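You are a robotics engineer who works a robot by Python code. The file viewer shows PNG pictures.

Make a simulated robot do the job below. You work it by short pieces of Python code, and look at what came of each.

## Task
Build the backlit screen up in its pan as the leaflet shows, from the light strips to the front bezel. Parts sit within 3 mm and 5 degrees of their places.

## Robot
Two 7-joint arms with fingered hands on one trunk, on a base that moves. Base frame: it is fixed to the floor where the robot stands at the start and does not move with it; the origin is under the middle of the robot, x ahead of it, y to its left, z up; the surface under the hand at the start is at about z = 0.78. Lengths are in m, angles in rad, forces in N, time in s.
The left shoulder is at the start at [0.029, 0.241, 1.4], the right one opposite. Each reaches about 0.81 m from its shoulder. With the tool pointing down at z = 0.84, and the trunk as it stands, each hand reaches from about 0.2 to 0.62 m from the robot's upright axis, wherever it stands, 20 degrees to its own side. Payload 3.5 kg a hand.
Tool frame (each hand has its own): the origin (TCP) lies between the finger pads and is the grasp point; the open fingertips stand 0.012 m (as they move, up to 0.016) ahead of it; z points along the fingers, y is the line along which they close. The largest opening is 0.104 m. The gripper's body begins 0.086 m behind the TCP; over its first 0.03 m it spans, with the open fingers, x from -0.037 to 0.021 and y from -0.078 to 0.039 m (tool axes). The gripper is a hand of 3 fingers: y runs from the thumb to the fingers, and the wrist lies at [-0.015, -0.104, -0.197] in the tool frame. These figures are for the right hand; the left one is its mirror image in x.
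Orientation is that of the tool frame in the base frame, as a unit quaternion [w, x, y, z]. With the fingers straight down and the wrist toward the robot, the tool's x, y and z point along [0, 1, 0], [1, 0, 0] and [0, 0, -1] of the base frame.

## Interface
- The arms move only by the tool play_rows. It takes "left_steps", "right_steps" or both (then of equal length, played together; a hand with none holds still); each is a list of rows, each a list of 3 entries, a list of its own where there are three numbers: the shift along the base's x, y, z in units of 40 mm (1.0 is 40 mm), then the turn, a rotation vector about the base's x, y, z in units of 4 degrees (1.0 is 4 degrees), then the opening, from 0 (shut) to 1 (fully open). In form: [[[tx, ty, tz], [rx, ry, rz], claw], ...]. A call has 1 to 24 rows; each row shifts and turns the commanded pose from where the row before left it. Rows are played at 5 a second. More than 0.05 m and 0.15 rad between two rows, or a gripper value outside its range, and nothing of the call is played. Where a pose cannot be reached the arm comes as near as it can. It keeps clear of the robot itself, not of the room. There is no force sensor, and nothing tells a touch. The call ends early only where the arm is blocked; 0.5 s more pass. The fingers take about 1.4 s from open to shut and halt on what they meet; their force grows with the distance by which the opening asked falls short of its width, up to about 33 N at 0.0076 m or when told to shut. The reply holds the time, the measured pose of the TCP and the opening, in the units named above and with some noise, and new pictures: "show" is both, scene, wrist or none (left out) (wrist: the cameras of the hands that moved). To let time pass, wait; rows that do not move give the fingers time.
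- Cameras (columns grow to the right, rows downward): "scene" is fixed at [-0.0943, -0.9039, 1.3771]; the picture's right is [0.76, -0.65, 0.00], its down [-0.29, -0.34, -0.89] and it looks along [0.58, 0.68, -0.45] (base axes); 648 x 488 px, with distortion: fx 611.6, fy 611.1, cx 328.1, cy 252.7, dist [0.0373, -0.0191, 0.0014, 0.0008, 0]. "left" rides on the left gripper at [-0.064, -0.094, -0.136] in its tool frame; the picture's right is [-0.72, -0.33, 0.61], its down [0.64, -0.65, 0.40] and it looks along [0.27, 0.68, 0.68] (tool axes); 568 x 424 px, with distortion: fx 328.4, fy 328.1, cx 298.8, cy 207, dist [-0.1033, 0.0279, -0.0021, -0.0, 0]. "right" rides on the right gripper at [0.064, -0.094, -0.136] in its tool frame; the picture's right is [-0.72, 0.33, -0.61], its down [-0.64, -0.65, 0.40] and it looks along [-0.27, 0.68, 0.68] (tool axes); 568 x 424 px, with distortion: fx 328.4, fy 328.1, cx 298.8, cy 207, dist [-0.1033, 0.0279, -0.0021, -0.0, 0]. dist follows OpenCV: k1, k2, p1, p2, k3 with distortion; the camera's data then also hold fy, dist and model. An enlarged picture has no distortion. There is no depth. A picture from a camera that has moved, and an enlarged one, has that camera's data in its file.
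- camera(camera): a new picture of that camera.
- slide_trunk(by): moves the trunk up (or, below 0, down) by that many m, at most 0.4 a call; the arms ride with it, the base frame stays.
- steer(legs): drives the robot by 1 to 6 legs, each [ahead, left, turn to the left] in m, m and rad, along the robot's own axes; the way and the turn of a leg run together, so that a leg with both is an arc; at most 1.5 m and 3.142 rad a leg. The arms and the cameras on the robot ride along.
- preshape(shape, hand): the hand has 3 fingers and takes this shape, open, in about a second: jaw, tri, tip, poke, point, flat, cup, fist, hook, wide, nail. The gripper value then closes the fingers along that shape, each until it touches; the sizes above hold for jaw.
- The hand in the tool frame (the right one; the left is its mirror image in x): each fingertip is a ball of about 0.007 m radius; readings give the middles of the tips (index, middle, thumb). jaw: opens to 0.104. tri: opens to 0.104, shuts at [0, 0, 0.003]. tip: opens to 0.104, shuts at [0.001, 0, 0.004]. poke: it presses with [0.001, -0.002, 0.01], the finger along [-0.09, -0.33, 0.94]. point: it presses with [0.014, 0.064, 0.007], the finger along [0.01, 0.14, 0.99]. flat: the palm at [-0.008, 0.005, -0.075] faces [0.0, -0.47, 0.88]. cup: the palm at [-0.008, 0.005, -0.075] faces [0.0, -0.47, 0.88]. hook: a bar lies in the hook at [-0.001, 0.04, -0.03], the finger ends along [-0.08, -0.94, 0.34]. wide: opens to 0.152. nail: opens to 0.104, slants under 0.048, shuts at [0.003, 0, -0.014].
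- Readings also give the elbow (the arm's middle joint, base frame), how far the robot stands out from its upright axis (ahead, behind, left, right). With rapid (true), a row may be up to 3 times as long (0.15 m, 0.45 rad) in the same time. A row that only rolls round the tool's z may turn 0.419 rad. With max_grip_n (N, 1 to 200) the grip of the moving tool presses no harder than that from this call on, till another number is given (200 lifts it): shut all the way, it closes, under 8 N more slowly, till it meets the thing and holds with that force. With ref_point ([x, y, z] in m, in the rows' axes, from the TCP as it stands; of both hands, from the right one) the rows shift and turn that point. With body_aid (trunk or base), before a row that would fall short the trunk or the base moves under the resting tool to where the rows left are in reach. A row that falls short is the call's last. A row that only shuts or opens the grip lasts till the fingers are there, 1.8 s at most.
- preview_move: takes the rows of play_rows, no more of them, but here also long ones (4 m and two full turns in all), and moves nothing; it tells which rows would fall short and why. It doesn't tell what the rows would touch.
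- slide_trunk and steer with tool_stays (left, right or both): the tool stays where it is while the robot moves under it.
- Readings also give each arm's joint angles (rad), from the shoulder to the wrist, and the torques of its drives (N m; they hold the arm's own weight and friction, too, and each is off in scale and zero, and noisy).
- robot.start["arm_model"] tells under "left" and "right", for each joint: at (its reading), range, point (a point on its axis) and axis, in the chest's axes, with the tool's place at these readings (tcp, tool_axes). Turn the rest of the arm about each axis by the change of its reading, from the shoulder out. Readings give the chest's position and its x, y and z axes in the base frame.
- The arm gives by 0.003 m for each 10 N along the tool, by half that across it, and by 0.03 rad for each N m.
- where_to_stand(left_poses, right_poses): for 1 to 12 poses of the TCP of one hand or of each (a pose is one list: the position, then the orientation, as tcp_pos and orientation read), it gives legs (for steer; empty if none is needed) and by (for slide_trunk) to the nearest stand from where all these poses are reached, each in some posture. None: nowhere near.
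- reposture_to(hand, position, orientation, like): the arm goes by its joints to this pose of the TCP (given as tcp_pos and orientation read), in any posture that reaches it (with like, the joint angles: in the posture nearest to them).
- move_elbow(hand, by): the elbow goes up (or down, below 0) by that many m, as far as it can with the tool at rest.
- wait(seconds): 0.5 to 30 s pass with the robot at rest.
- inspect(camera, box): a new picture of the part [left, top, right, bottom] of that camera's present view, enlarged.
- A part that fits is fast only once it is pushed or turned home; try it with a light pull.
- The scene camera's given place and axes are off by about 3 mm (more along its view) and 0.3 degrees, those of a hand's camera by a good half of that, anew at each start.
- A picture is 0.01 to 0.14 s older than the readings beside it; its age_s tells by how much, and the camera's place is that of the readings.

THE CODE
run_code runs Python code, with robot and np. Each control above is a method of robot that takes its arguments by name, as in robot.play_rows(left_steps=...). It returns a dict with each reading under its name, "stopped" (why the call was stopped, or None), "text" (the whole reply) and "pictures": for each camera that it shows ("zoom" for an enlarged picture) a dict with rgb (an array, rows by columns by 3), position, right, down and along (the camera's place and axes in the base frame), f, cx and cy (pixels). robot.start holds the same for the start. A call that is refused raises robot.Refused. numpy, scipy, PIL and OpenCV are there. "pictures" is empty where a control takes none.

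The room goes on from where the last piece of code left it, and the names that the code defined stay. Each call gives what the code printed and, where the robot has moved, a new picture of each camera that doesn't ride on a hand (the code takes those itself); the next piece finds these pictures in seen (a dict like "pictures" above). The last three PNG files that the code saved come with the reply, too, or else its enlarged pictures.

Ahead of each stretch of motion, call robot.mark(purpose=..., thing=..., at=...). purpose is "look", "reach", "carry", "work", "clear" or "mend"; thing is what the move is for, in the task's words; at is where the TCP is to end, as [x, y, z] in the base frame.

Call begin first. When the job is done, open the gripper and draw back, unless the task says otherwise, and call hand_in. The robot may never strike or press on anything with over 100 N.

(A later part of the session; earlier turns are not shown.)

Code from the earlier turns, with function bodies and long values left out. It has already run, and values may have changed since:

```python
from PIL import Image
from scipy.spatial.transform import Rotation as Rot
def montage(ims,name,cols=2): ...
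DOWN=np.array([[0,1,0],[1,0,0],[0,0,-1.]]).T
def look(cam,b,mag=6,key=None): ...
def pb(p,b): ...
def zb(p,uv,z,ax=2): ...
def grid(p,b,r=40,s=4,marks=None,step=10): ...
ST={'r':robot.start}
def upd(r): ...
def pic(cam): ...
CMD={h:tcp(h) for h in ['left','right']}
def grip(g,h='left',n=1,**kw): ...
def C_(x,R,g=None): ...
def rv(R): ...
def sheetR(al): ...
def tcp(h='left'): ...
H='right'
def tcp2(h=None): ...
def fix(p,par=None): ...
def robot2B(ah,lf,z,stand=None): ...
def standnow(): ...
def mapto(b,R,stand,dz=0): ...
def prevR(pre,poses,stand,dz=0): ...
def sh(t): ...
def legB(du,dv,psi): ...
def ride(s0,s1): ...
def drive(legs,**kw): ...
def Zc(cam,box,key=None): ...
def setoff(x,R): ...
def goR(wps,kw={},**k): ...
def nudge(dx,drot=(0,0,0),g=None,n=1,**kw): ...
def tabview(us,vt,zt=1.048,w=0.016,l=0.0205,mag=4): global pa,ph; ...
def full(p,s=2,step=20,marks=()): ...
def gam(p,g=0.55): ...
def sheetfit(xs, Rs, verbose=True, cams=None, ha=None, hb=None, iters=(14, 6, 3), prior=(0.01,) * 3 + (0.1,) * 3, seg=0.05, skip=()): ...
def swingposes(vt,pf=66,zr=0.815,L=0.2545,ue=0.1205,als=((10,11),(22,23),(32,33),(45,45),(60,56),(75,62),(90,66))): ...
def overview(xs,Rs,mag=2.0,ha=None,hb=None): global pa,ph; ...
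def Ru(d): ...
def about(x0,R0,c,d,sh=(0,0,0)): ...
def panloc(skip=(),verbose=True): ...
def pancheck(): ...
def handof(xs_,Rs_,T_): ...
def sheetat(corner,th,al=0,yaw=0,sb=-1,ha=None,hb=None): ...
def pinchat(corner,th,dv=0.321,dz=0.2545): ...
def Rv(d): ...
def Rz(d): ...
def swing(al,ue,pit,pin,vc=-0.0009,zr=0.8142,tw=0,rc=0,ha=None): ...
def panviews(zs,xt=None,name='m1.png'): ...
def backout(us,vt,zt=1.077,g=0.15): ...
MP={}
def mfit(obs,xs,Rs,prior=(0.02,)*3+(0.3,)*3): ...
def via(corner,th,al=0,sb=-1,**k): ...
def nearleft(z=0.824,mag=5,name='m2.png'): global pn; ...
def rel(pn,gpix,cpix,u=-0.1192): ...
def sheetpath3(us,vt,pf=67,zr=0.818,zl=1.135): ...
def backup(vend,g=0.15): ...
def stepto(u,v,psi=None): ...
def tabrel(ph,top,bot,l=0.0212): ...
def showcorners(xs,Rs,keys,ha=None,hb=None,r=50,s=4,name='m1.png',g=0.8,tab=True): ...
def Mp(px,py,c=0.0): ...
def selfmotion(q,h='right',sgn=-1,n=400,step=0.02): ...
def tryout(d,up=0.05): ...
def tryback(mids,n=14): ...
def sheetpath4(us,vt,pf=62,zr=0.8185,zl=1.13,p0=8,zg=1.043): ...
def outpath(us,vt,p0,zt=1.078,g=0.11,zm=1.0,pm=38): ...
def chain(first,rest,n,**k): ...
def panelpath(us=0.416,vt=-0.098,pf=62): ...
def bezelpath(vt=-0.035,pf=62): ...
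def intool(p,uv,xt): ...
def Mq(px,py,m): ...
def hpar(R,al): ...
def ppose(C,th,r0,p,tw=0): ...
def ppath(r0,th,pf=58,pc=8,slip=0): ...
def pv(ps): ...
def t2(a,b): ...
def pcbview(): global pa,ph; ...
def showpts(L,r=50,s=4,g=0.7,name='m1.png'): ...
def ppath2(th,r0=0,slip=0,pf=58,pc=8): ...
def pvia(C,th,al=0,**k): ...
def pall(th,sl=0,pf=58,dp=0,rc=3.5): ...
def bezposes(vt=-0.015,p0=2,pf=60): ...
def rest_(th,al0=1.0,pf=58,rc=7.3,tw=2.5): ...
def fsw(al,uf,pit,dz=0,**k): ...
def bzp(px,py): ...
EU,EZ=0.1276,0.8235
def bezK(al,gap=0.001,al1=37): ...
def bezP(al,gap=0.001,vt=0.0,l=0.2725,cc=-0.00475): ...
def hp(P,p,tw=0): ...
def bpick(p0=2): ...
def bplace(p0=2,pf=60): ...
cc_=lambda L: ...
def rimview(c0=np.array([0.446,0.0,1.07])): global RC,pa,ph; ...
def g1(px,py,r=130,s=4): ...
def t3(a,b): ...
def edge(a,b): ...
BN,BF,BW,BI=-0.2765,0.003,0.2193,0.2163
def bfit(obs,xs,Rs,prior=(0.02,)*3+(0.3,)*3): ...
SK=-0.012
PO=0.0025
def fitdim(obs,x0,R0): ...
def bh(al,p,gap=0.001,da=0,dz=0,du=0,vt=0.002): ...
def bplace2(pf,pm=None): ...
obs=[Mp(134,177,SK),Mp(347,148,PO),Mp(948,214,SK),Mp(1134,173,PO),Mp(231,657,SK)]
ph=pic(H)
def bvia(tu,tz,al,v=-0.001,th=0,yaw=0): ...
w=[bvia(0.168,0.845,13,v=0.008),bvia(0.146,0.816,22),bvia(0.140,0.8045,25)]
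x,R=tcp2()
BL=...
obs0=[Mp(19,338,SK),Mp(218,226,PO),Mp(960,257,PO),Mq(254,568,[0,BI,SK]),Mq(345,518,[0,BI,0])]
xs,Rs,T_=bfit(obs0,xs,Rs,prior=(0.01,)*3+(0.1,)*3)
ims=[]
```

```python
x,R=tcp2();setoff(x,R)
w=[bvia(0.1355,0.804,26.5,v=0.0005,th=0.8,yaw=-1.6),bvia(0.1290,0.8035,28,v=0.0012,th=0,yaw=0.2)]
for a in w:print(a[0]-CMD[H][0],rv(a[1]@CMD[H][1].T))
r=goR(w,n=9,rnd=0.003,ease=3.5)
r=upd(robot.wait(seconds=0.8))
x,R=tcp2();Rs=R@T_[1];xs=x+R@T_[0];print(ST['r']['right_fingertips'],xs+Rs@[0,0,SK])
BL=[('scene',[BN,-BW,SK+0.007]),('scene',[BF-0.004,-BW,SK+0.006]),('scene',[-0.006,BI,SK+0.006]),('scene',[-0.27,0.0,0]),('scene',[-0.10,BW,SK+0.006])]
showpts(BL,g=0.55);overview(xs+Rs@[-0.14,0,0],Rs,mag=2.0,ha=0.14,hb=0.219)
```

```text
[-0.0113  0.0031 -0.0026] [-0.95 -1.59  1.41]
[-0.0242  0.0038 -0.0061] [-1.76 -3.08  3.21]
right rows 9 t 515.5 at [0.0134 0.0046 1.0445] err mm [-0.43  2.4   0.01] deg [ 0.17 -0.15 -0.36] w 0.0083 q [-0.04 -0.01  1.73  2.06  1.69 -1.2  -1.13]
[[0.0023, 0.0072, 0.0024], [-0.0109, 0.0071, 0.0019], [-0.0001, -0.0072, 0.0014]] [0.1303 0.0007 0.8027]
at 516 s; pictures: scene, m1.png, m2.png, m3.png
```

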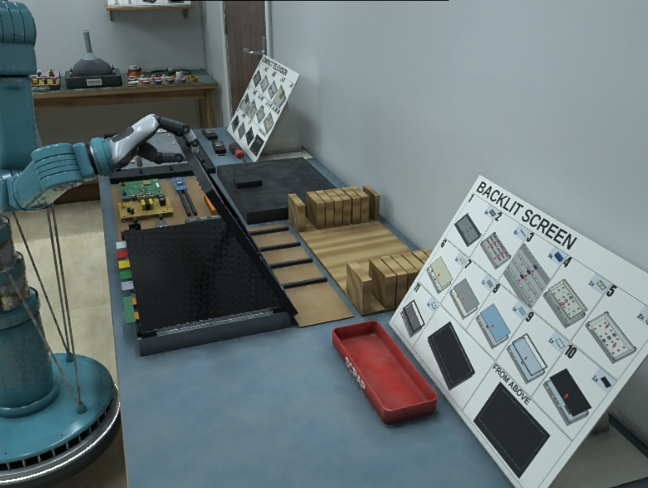

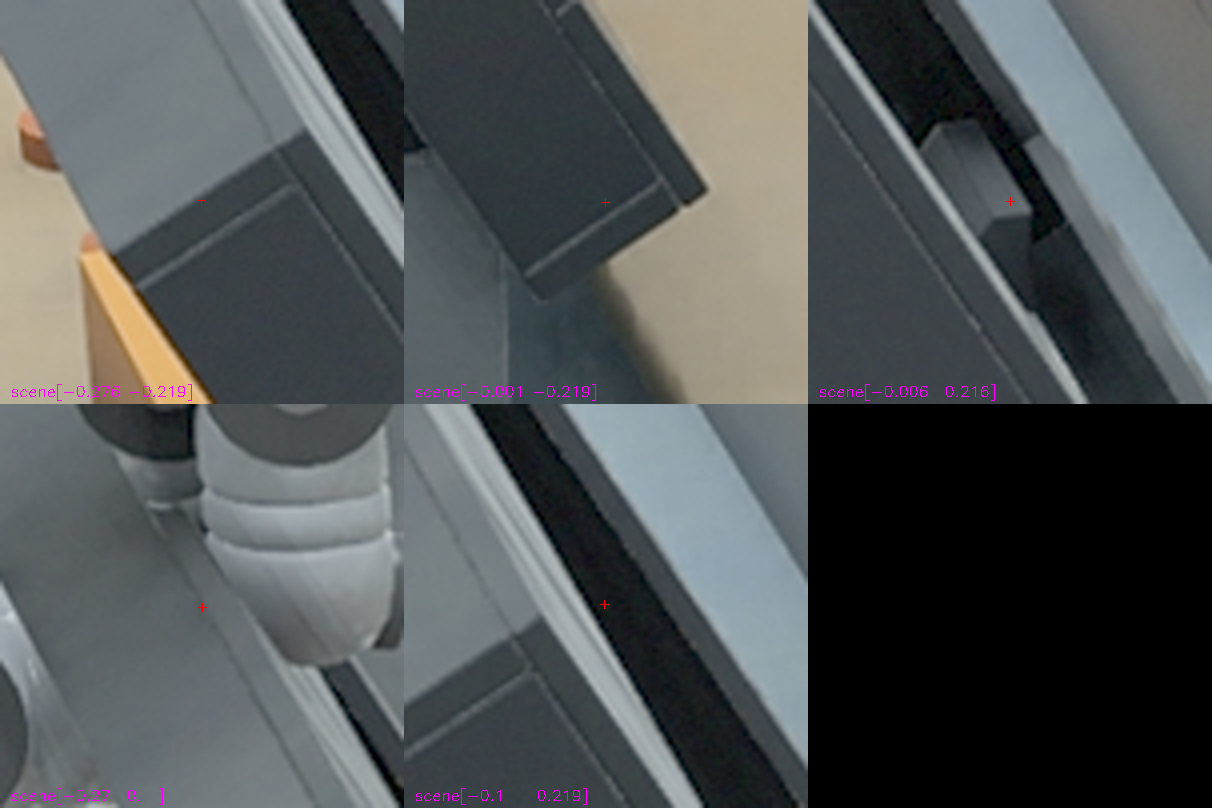

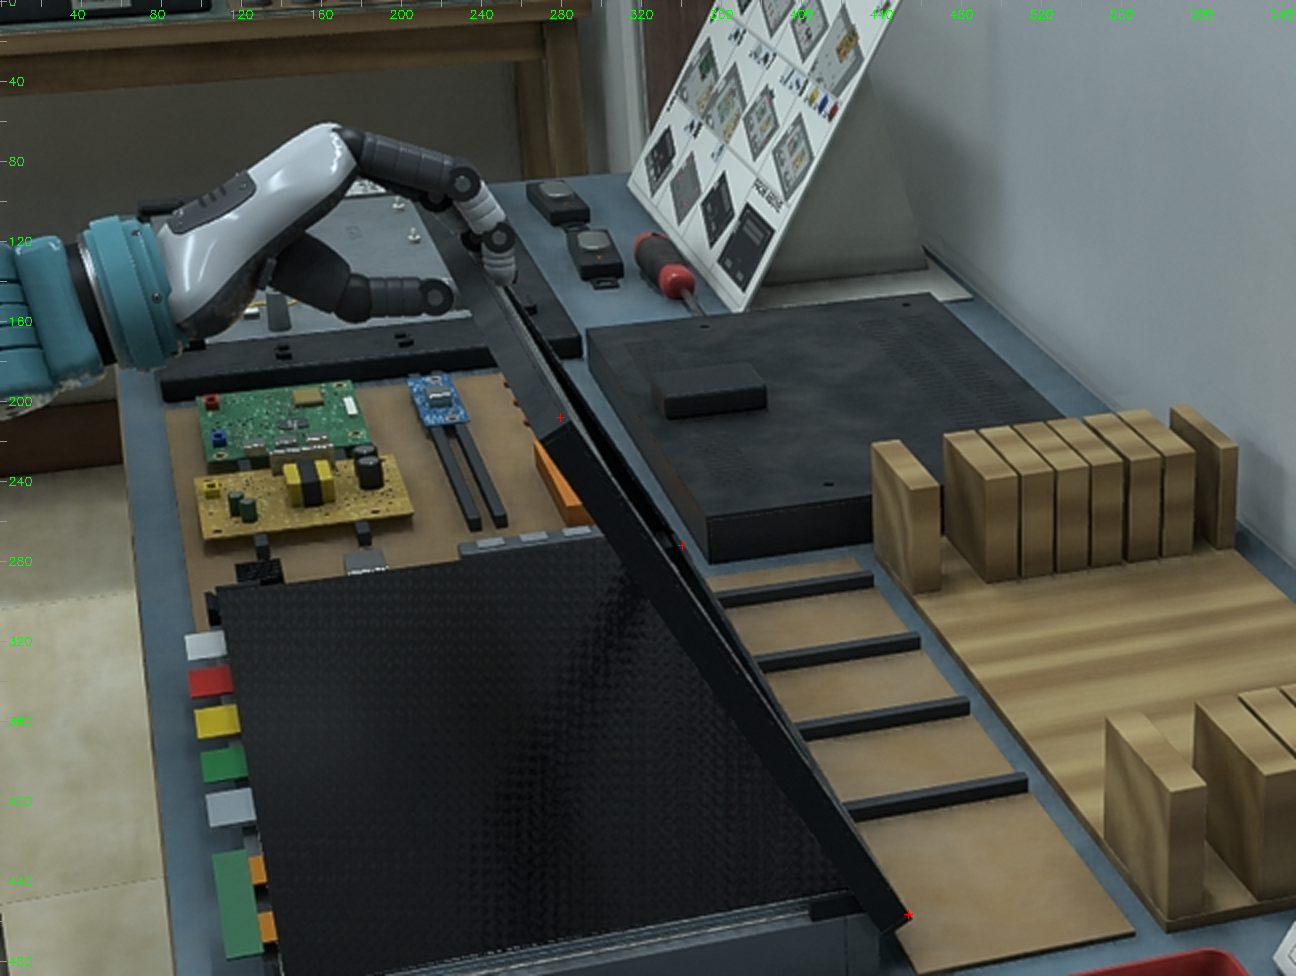

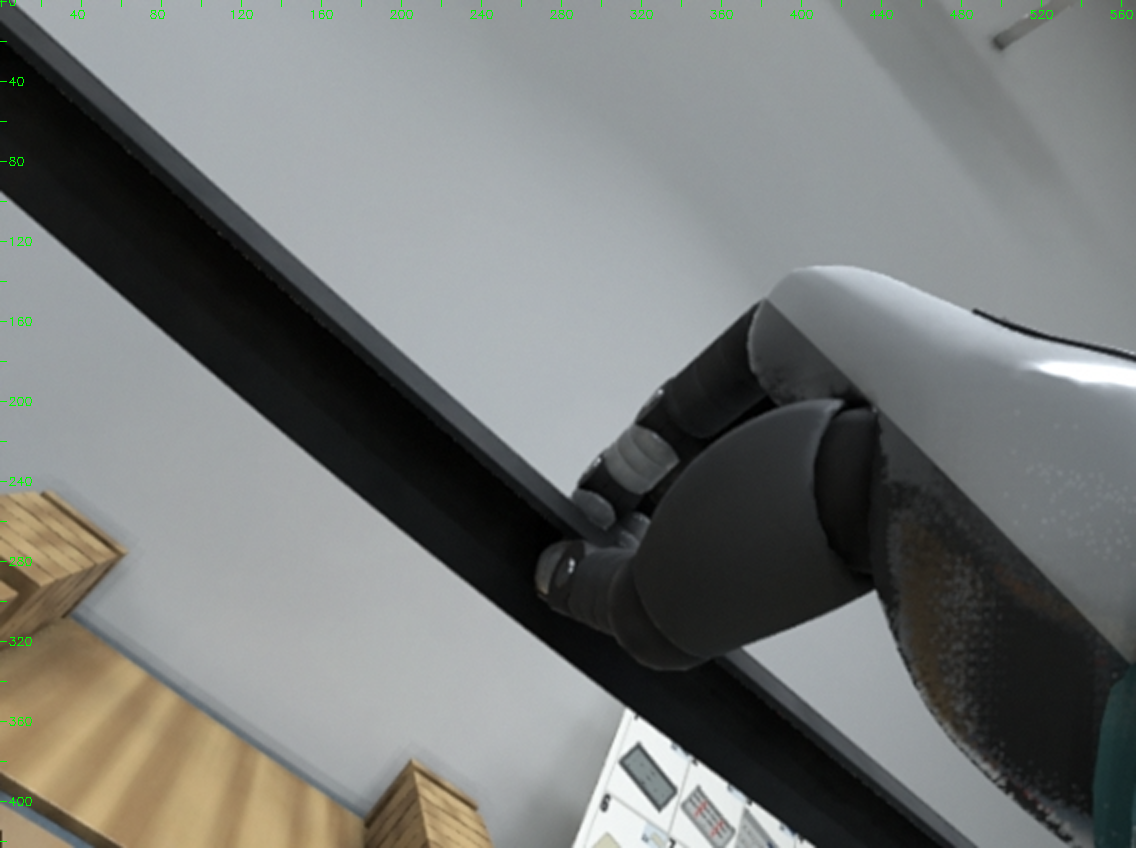

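```python
obs=[Mq(114,254,[BN,-BW,SK]),Mq(306,130,[BN,-BW,PO]),Mq(543,303,[BF,-BW,SK]),Mq(709,189,[BF,-BW,PO]),Mq(1068,222,[0,BI,0])]
xs,Rs,T_=bfit(obs,xs,Rs,prior=(0.002,)*3+(0.05,)*3)
for b_ in(-0.205,0.205):
    E_=np.array([EU,b_-0.001,EZ]);print('E in bezel mm',((E_-xs)@Rs*1000).round(1))
q=MP['k'][1][1];print('pan corner',zb(q,Mp(507,400)[1],-0.21596,ax=1),'win corner',(zb(MP['k'][2][1],Mp(1040,134)[1],0.197,ax=1)-xs)@Rs)
```

```text
fit res mm [0.12 0.13 0.15 0.07 0.02]
sheet [ 0.1385 -0.0007  0.8083] (np.float64(27.69), array([-0.16,  0.  ,  0.13])) pinch in sheet mm [-265.2    4.6    1.9] turn in hand [-0.45 33.69 -3.03]
far right tip [ 0.1283 -0.217   0.8033]
far left tip [0.1274 0.2156 0.8021]
near right [-0.0002 -0.2196  1.0481]
near left [-0.0011  0.219   1.047 ]
tips in bezel mm [[-270.1, 7.2, 7.1], [-270.6, -6.0, 7.5], [-263.0, 4.1, -5.3]]
E in bezel mm [ -18.2 -205.4   -3.2]
E in bezel mm [-18.8 204.6  -1.9]
pan corner [ 0.128  -0.216   0.7901] win corner [-0.0184  0.1976  0.0029]
at 516 s; pictures: none, as the robot has not moved
```

```python
x,R=tcp2();setoff(x,R)
res=rv(R@(Rv(-61.4)@DOWN).T);print(res)
def bh2(al,p,gap,l,cc,vt,f=0,dz=0):
    P_=bezP(al,gap,vt=vt,l=l,cc=cc)+[0,0,dz];Rh=Rot.from_rotvec(np.radians(res)*f).as_matrix()@Rv(-p)@DOWN
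    return C_(P_-Rh@[0,0,0.0035],Rh)
def bezK(al,gap=0.001,al1=35.2):
    a=np.radians(al)
    if al>=al1:
        s=0.012/np.tan(a)+gap/np.sin(a);return np.array([EU+s*np.sin(a),EZ-s*np.cos(a)])
    K1=bezK(al1,gap,al1);a1=np.radians(al1);T=K1-0.012*np.array([np.cos(a1),np.sin(a1)])
    return T+0.012*np.array([np.cos(a),np.sin(a)])
print('start',bh2(27.7,61.4,0.0003,0.2652,0.0019,0.0038,1)[0]-CMD[H][0])
w=[bh2(35.2,66,0.0008,0.265,0.0013,0.0035,0.8),bh2(42,67.5,0.0015,0.2645,0.0005,0.003,0.6),bh2(48.5,68,0.002,0.264,-0.0005,0.003,0.4),bh2(55,68.5,0.0025,0.2635,-0.0015,0.003,0.2)]
print(chain(w,[bh2(al,70,0.002,0.262,-0.004,0.003) for al in(65,75,84)]+[bh2(al,70,0.002,0.277,-0.004,0.003) for al in(85,90)],n=14))
r=goR(w,v=0.012,w=0.04,rnd=0.01,ease=3,kw=dict(max_grip_n=10))
x,R=tcp2();Rs=sheetR(55);k=bezK(55,0.0025);xs=np.array([k[0],-0.001,k[1]]);print(ST['r']['right_fingertips'])
BL=[('scene',[BN,-BW,SK+0.007]),('scene',[BF-0.004,-BW,SK+0.006]),('scene',[BF-0.004,BW,PO]),('scene',[-0.27,0.0,0]),('scene',[BN,BW,PO])]
showpts(BL,g=0.55);overview(xs+Rs@[-0.14,0,0],Rs,mag=2.0,ha=0.14,hb=0.219)
```

```text
[-1.94  0.01  2.56]
start [ 0.     -0.0005 -0.0005]
every row is in reach
right rows 14 t 519.6 at [-0.0836  0.0016  0.9672] err mm [-0.6   0.7   0.17] deg [ 0.19 -0.41 -0.07] w 0.005 q [ 0.22 -0.02  2.24  1.78  1.79 -1.74 -1.41]
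[[0.007, 0.007, 0.0031], [-0.0107, 0.0078, 0.0036], [-0.0006, -0.0102, 0.0024]]
at 520 s; pictures: scene, m1.png, m2.png, m3.png
```

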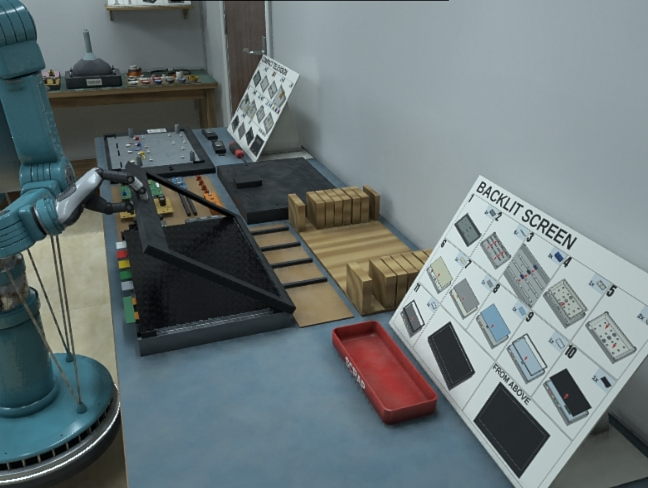

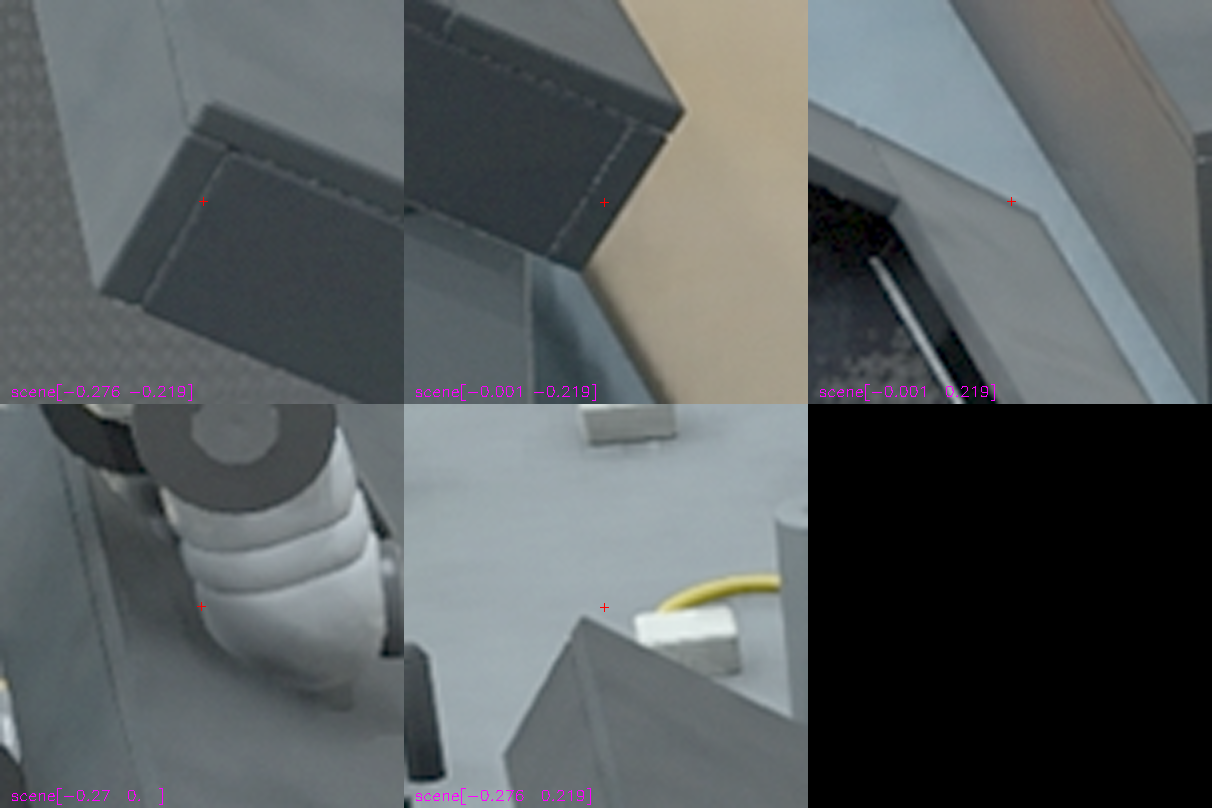

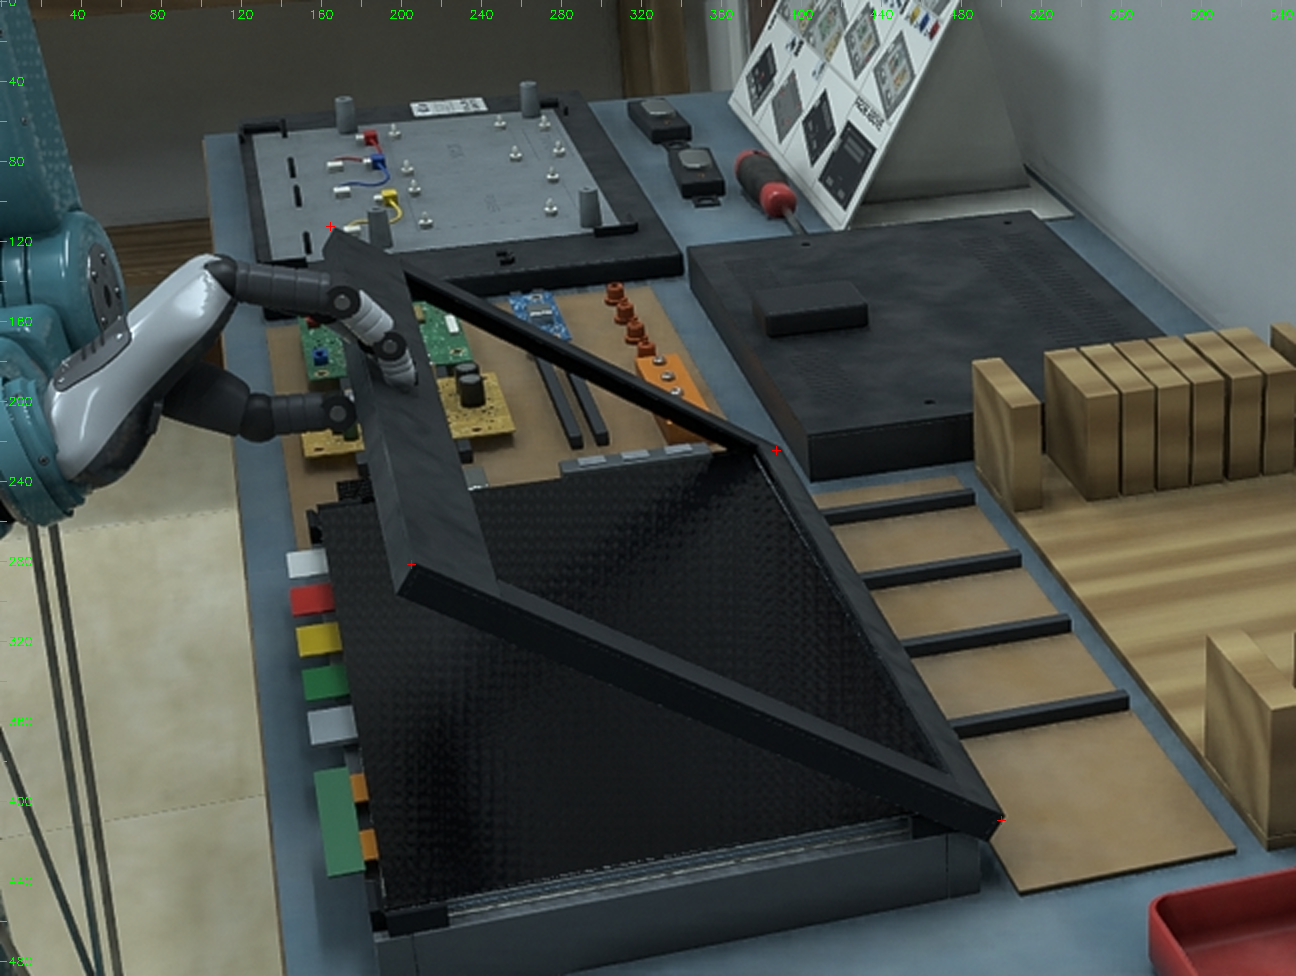

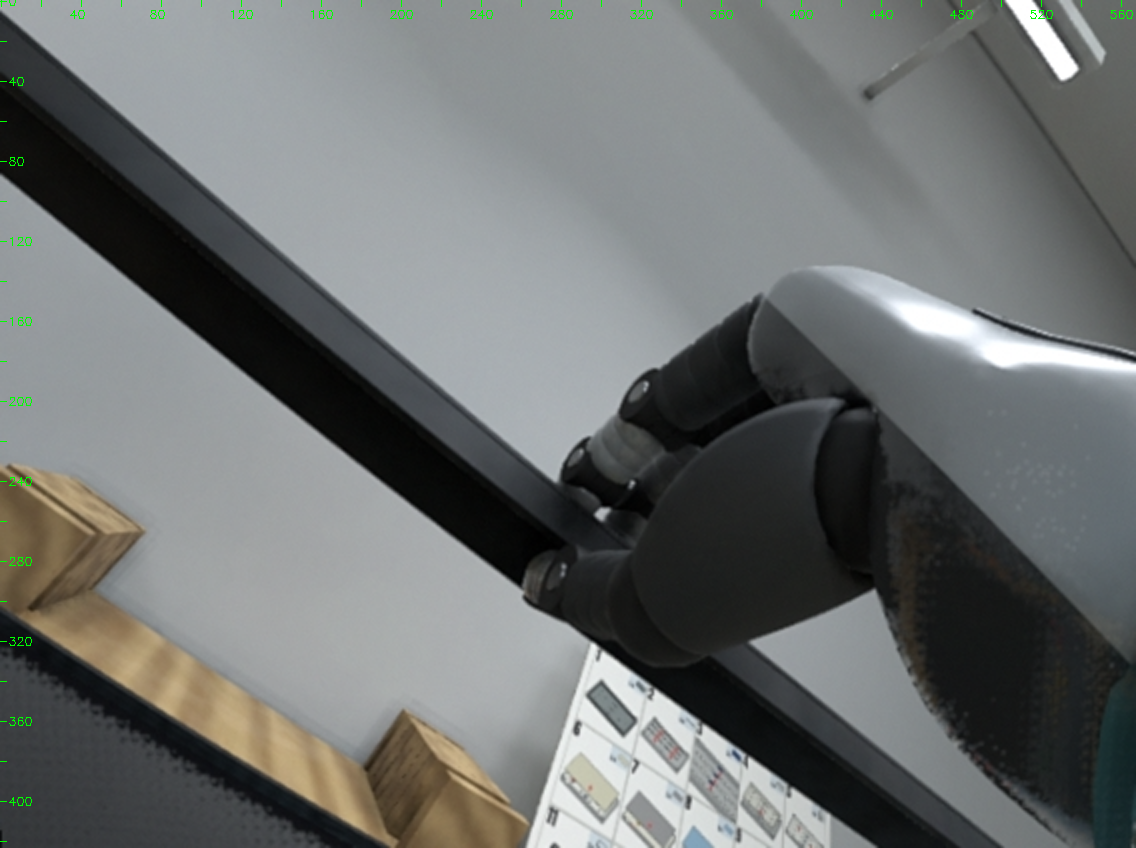

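```python
obs=[Mq(99,291,[BN,-BW,SK]),Mq(208,102,[BN,-BW,PO]),Mq(582,271,[BF,-BW,SK]),Mq(686,109,[BF,-BW,PO]),Mq(1036,214,[BF,BW,PO]),Mq(583,617,[BN,BW,PO]),Mq(503,756,[BN,BW,SK])]
xs,Rs,T_=bfit(obs,xs,Rs,prior=(0.003,)*3+(0.05,)*3)
for b_ in(-0.205,0.205):
    E_=np.array([EU,b_-0.001,EZ]);print('E in bezel mm',((E_-xs)@Rs*1000).round(1))
q=MP['k'][1][1];print('pan corner',zb(q,Mp(528,390)[1],-0.21596,ax=1))
```

```text
fit res mm [0.01 0.11 0.07 0.09 0.12 0.13 0.08]
sheet [ 0.1355 -0.0011  0.8183] (np.float64(55.41), array([-0.15,  0.  , -0.13])) pinch in sheet mm [-262.4    2.    -0.2] turn in hand [-0.74 13.3  -0.61]
far right tip [ 0.1282 -0.2174  0.809 ]
far left tip [0.1292 0.2152 0.8078]
near right [-0.0994 -0.2195  0.966 ]
near left [-0.0984  0.2191  0.9648]
tips in bezel mm [[-264.5, 9.1, 6.4], [-264.0, -8.6, 7.5], [-261.1, 1.3, -10.4]]
E in bezel mm [  -8.8 -205.    -0.4]
E in bezel mm [-10.2 205.   -0. ]
pan corner [ 0.1277 -0.216   0.7951]
at 520 s; pictures: none, as the robot has not moved
```

```python
x,R=tcp2();setoff(x,R)
print('start',bh2(55.4,68.9,0.001,0.2624,-0.0002,0.001,0.2)[0]-CMD[H][0])
w=[bh2(65,69,0.002,0.261,-0.0015,0.001,0.1),bh2(74,69,0.0025,0.2597,-0.0026,0.001,0),bh2(83,69,0.0025,0.2585,-0.0037,0.001,0)]
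r=goR(w,v=0.012,w=0.04,rnd=0.01,ease=3)
x,R=tcp2();Rs=sheetR(83);k=bezK(83,0.002);xs=np.array([k[0],-0.001,k[1]]);print(ST['r']['right_fingertips'])
BL=[('scene',[BN,-BW,SK+0.007]),('scene',[BF-0.004,-BW,SK+0.006]),('scene',[BF-0.004,BW,PO]),('scene',[-0.275,0.0,-0.006]),('scene',[BN,BW,PO])]
showpts(BL,g=0.55)
ph=pic(H);Image.fromarray(full(gam(ph,0.6))).save('m2.png')
ph=look(H,x+[0.005,0.0,-0.012],mag=3,key='h');Image.fromarray(full(gam(ph,0.6))).save('m3.png')
```

```text
start [-0.0001 -0.0008 -0.0001]
right rows 14 t 522.9 at [-0.1284  0.0009  0.853 ] err mm [-0.57  0.77  2.28] deg [-0.11 -0.73 -0.17] w 0.0036 q [ 0.05 -0.03  2.23  1.24  1.84 -1.84 -1.84]
[[0.0073, 0.0106, 0.0043], [-0.0113, 0.0105, 0.0043], [0.0006, -0.0149, 0.0041]]
at 523 s; pictures: scene, m1.png, m2.png, m3.png
```

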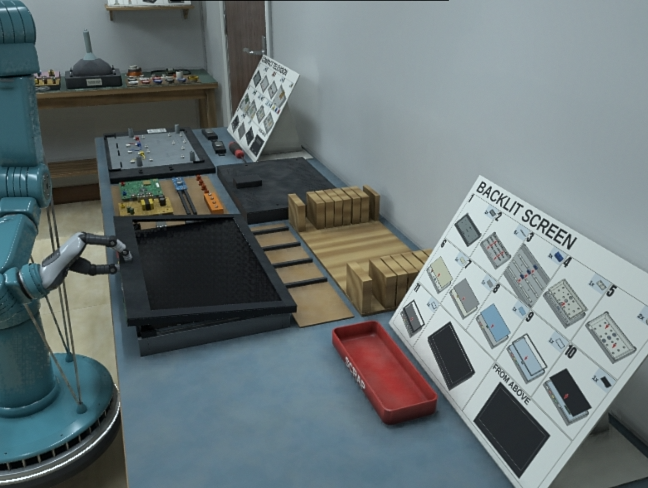

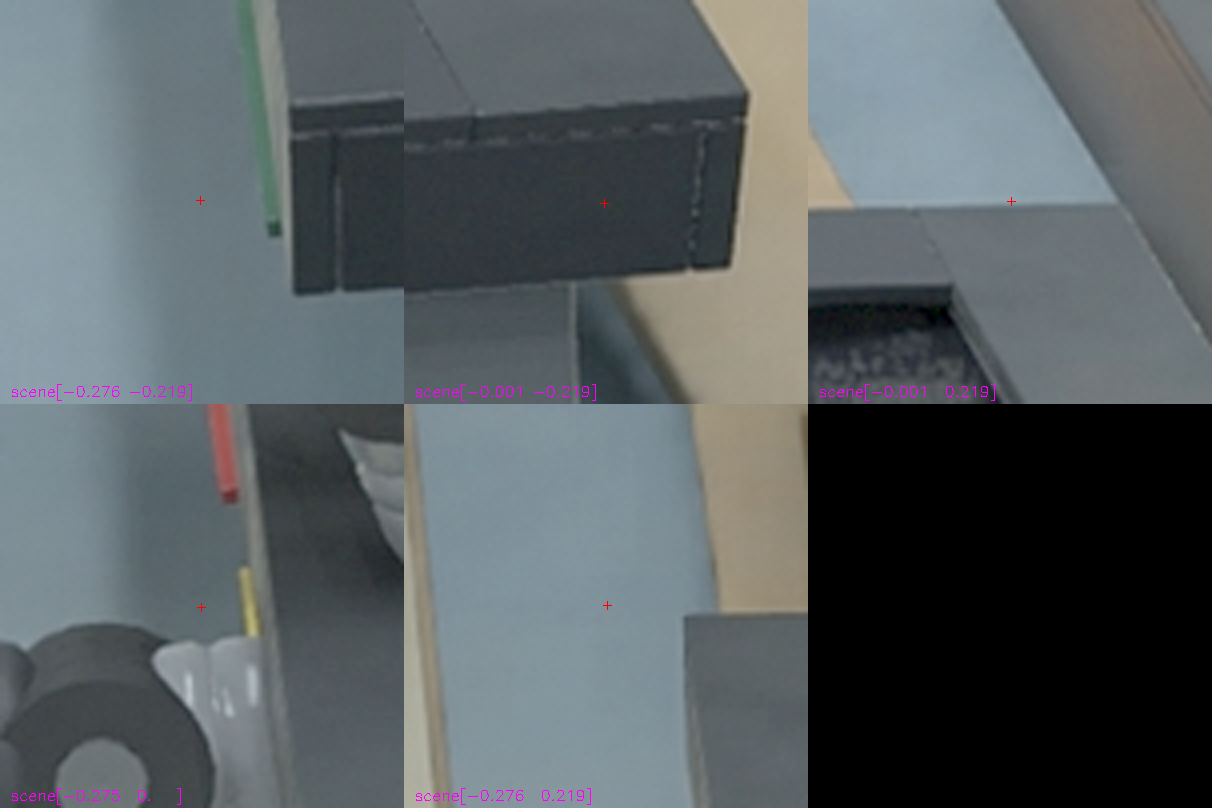

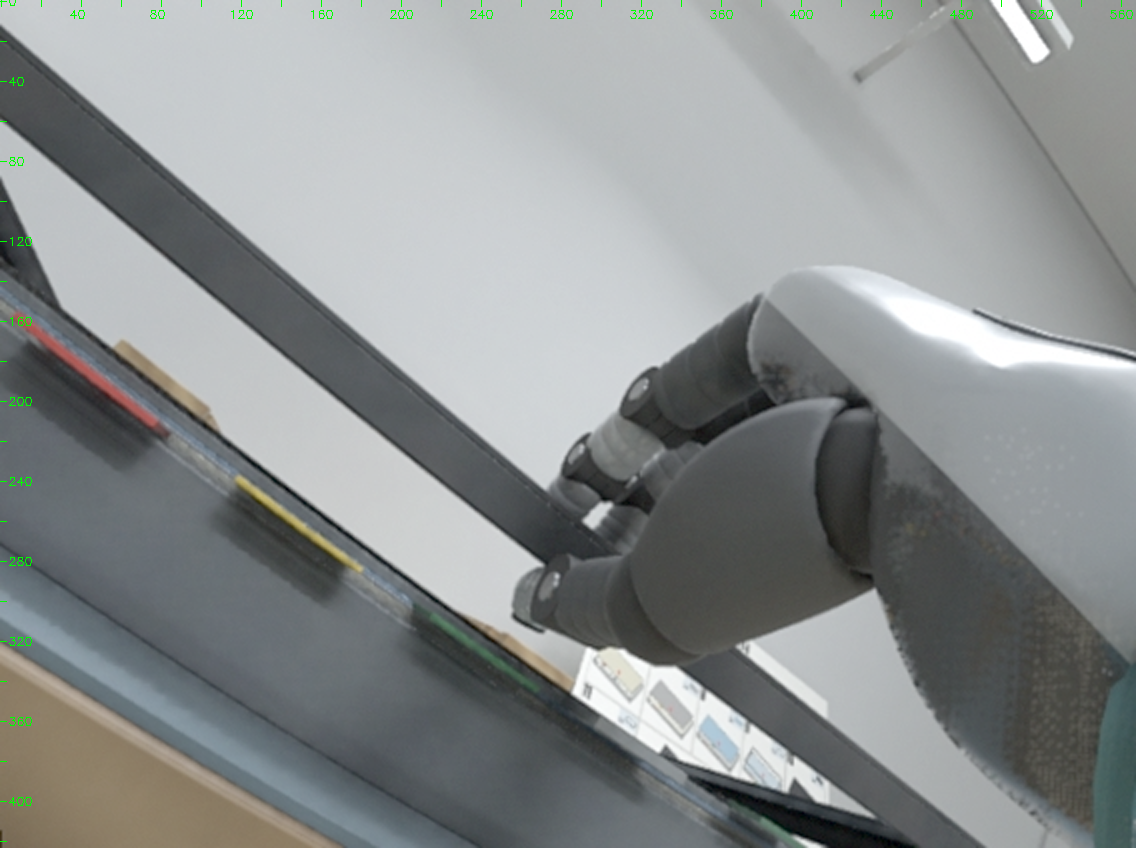

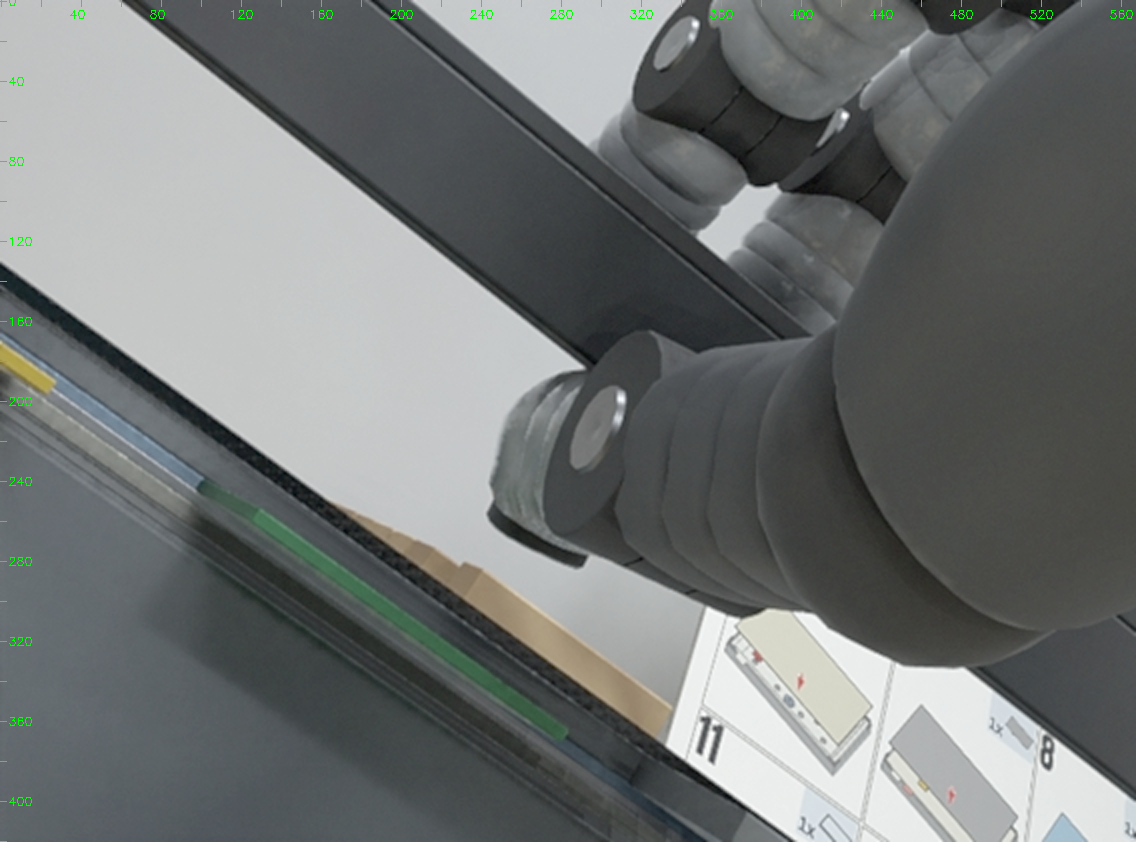

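```python
obs=[Mq(294,296,[BN,-BW,SK]),Mq(290,102,[BN,-BW,PO]),Mq(730,266,[BF,-BW,SK]),Mq(750,91,[BF,-BW,PO]),Mq(1119,204,[BF,BW,PO]),Mq(683,616,[BN,BW,PO])]
xs,Rs,T_=bfit(obs,xs,Rs,prior=(0.01,0.002,0.002)+(0.05,)*3)
for b_ in(-0.205,0.205):
    E_=np.array([EU,b_-0.001,EZ]);print('E in bezel mm',((E_-xs)@Rs*1000).round(1))
q=MP['k'][1][1];print('pan corner',zb(q,Mp(577,340)[1],-0.21596,ax=1))
print([x+R@t for t in ST['r']['right_fingertips']])
cc=x+[-0.008,0,-0.008];q=look('scene',cc,key='t');Image.fromarray(grid(gam(q,0.6),cc,110,4,marks=[pb(q,x+R@t) for t in ST['r']['right_fingertips']],step=20)).save('m1.png')
```

```text
fit res mm [0.12 0.11 0.03 0.07 0.03 0.03]
sheet [ 0.137  -0.0023  0.8227] (np.float64(83.17), array([-0.09,  0.  , -0.07])) pinch in sheet mm [-264.     2.8   -2.1] turn in hand [  0.08 -13.85  -0.19]
far right tip [ 0.1353 -0.2186  0.8112]
far left tip [0.1359 0.214  0.8105]
near right [-0.1392 -0.2212  0.8441]
near left [-0.1387  0.2174  0.8434]
tips in bezel mm [[-260.7, 10.2, 7.9], [-260.8, -8.4, 7.9], [-267.0, 3.4, -16.7]]
E in bezel mm [  -9.1 -203.7   -0.7]
E in bezel mm [ -9.7 206.3  -0.1]
pan corner [ 0.1282 -0.216   0.8033]
[array([-0.1209,  0.0083,  0.8616]), array([-0.121 , -0.0103,  0.8616]), array([-0.1301,  0.0015,  0.8379])]
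at 523 s; pictures: m1.png
```

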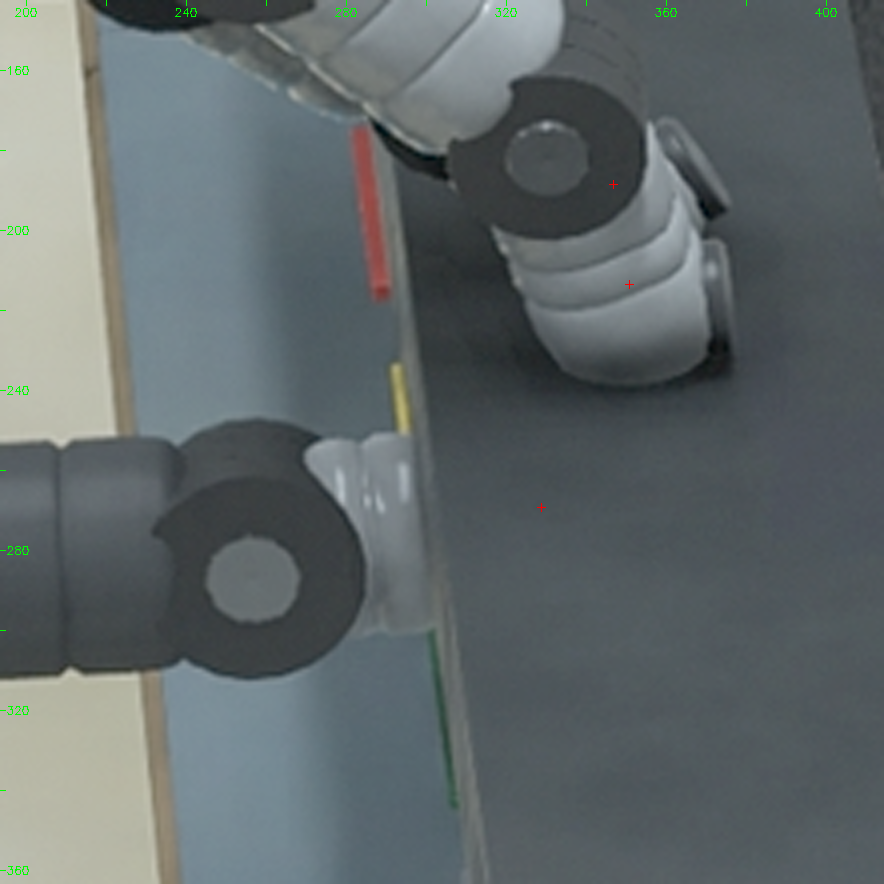

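```python
x,R=tcp2();setoff(x,R)
r=nudge([-0.0068,0.0004,0.0004],n=3)
x,R=tcp2();Rs=R@T_[1];xs=x+R@T_[0];print(xs+Rs@[0,0,SK])
showpts(BL,g=0.55)
```

```text
right rows 3 t 523.7 at [-0.1347  0.0026  0.8523] err mm [-0.01  2.02  1.19] deg [-0.18 -0.71 -0.22] w 0.0036 q [ 0.06 -0.02  2.26  1.25  1.83 -1.87 -1.83]
[ 0.1293 -0.001   0.81  ]
at 524 s; pictures: scene, m1.png
```

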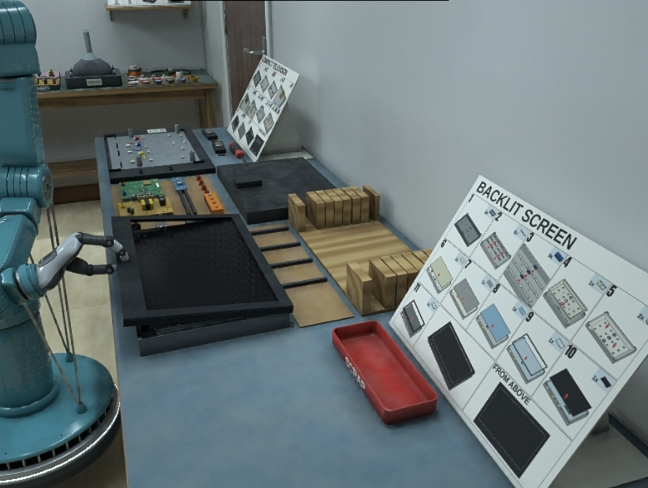

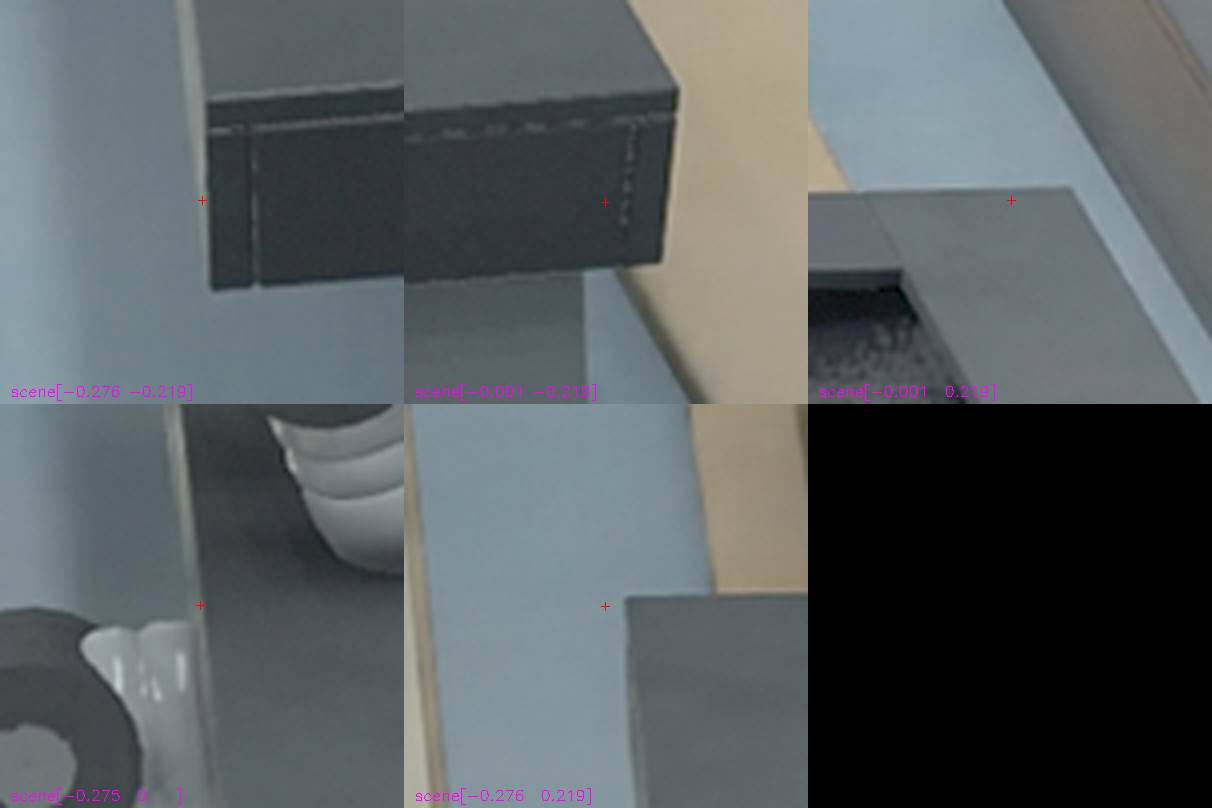

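```python
obs=[Mq(211,291,[BN,-BW,SK]),Mq(206,98,[BN,-BW,PO]),Mq(661,261,[BF,-BW,SK]),Mq(680,87,[BF,-BW,PO]),Mq(1072,187,[BF,BW,PO]),Mq(625,597,[BN,BW,PO])]
xs,Rs,T_=bfit(obs,xs,Rs,prior=(0.01,0.002,0.002)+(0.05,)*3)
for b_ in(-0.205,0.205):
    E_=np.array([EU,b_-0.001,EZ]);print('E in bezel mm',((E_-xs)@Rs*1000).round(1))
q=MP['k'][1][1];print('pan corner',zb(q,Mp(585,340)[1],-0.21596,ax=1))
print([x+R@t for t in ST['r']['right_fingertips']])
# tab tips from the last plain view
ph=look(H,np.array([-0.135,0.005,0.826]),mag=3,key='h')
mk=[[-0.1406,v_,z_] for v_ in(0.0251,-0.0069) for z_ in(0.8173,0.8185)]+[x+R@ST['r']['right_fingertips'][2]]
Image.fromarray(full(gam(ph,0.6),marks=[pb(ph,np.array(m)) for m in mk])).save('m3.png')
```

```text
fit res mm [0.11 0.04 0.06 0.06 0.07 0.07]
sheet [ 0.1318 -0.002   0.8233] (np.float64(83.33), array([-0.11,  0.  , -0.3 ])) pinch in sheet mm [-265.     3.    -2.8] turn in hand [ -0.08 -14.04  -0.28]
far right tip [ 0.1293 -0.2183  0.8118]
far left tip [0.1316 0.2143 0.811 ]
near right [-0.1453 -0.2198  0.8439]
near left [-0.143   0.2188  0.8431]
tips in bezel mm [[-261.7, 10.4, 7.3], [-261.7, -8.2, 7.3], [-268.1, 3.6, -17.4]]
E in bezel mm [  -3.1 -204.    -0.6]
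E in bezel mm [ -5.3 206.   -0.1]
pan corner [ 0.1279 -0.216   0.8026]
[array([-0.1272,  0.0098,  0.8609]), array([-0.1273, -0.0088,  0.8609]), array([-0.1364,  0.003 ,  0.8372])]
at 524 s; pictures: m3.png
```

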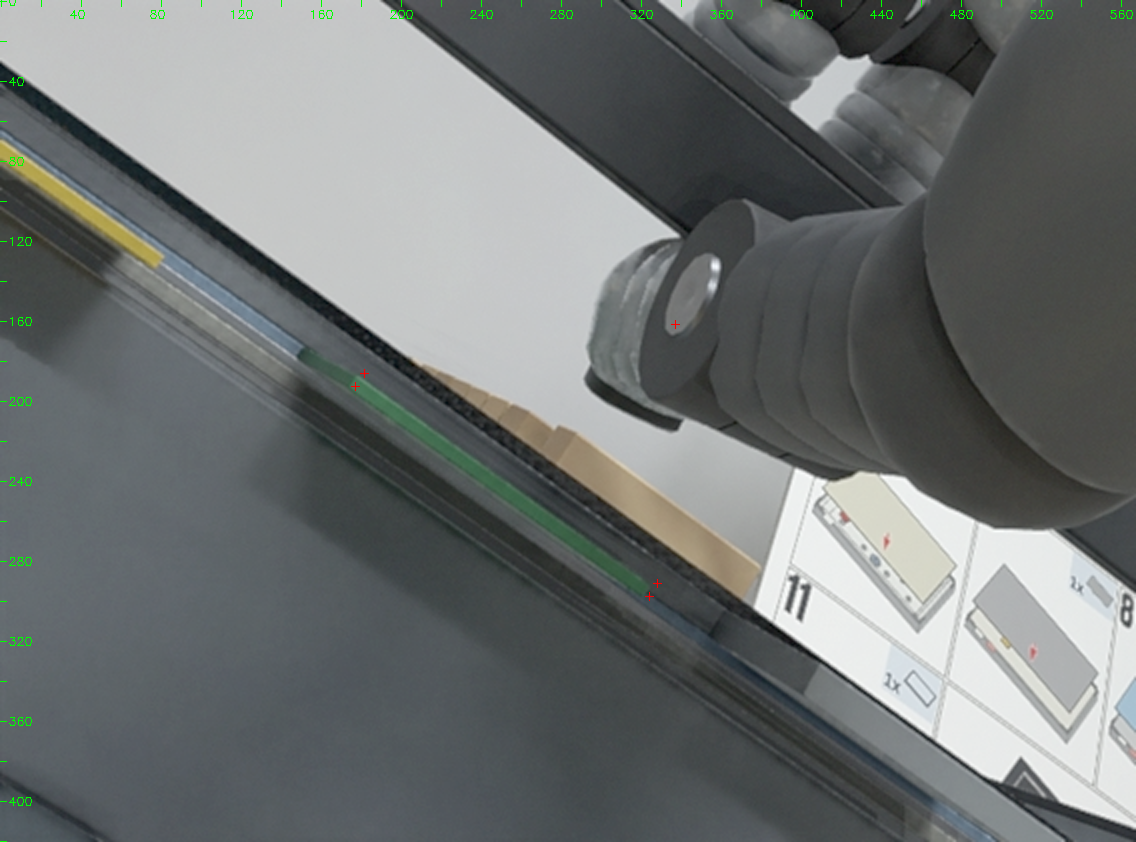

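```python
r=grip(0.17,h=H)
print(ST['r']['right_fingertips'])
x,R=tcp2();th_=x+R@ST['r']['right_fingertips'][2];print(th_)
r=nudge([-0.1466-th_[0],-0.0006,0.0008],n=5)
x,R=tcp2();print([x+R@t for t in ST['r']['right_fingertips']])
showpts(BL,g=0.55)
cc=x+[-0.004,0,-0.008];q=look('scene',cc,key='t');Image.fromarray(grid(gam(q,0.6),cc,110,4,marks=[pb(q,x+R@t) for t in ST['r']['right_fingertips']],step=20)).save('m2.png')
```

```text
right rows 1 t 525.2 at [-0.1357  0.0024  0.8527] err mm [-1.06  1.84  1.54] deg [-0.13 -0.32 -0.16] w 0.0192 q [ 0.06 -0.03  2.26  1.25  1.83 -1.87 -1.82]
[[0.0063, 0.0157, 0.0045], [-0.0107, 0.0156, 0.0034], [-0.0003, -0.0179, 0.0022]]
[-0.1397  0.0024  0.8353]
right rows 5 t 526.5 at [-0.1424  0.0023  0.8525] err mm [-0.85  2.31  0.54] deg [-0.08 -0.27 -0.32] w 0.0147 q [ 0.04 -0.03  2.27  1.24  1.84 -1.88 -1.82]
[array([-0.1329,  0.0086,  0.8657]), array([-0.134 , -0.0084,  0.8661]), array([-0.1452,  0.0025,  0.8358])]
at 527 s; pictures: scene, m1.png, m2.png
```

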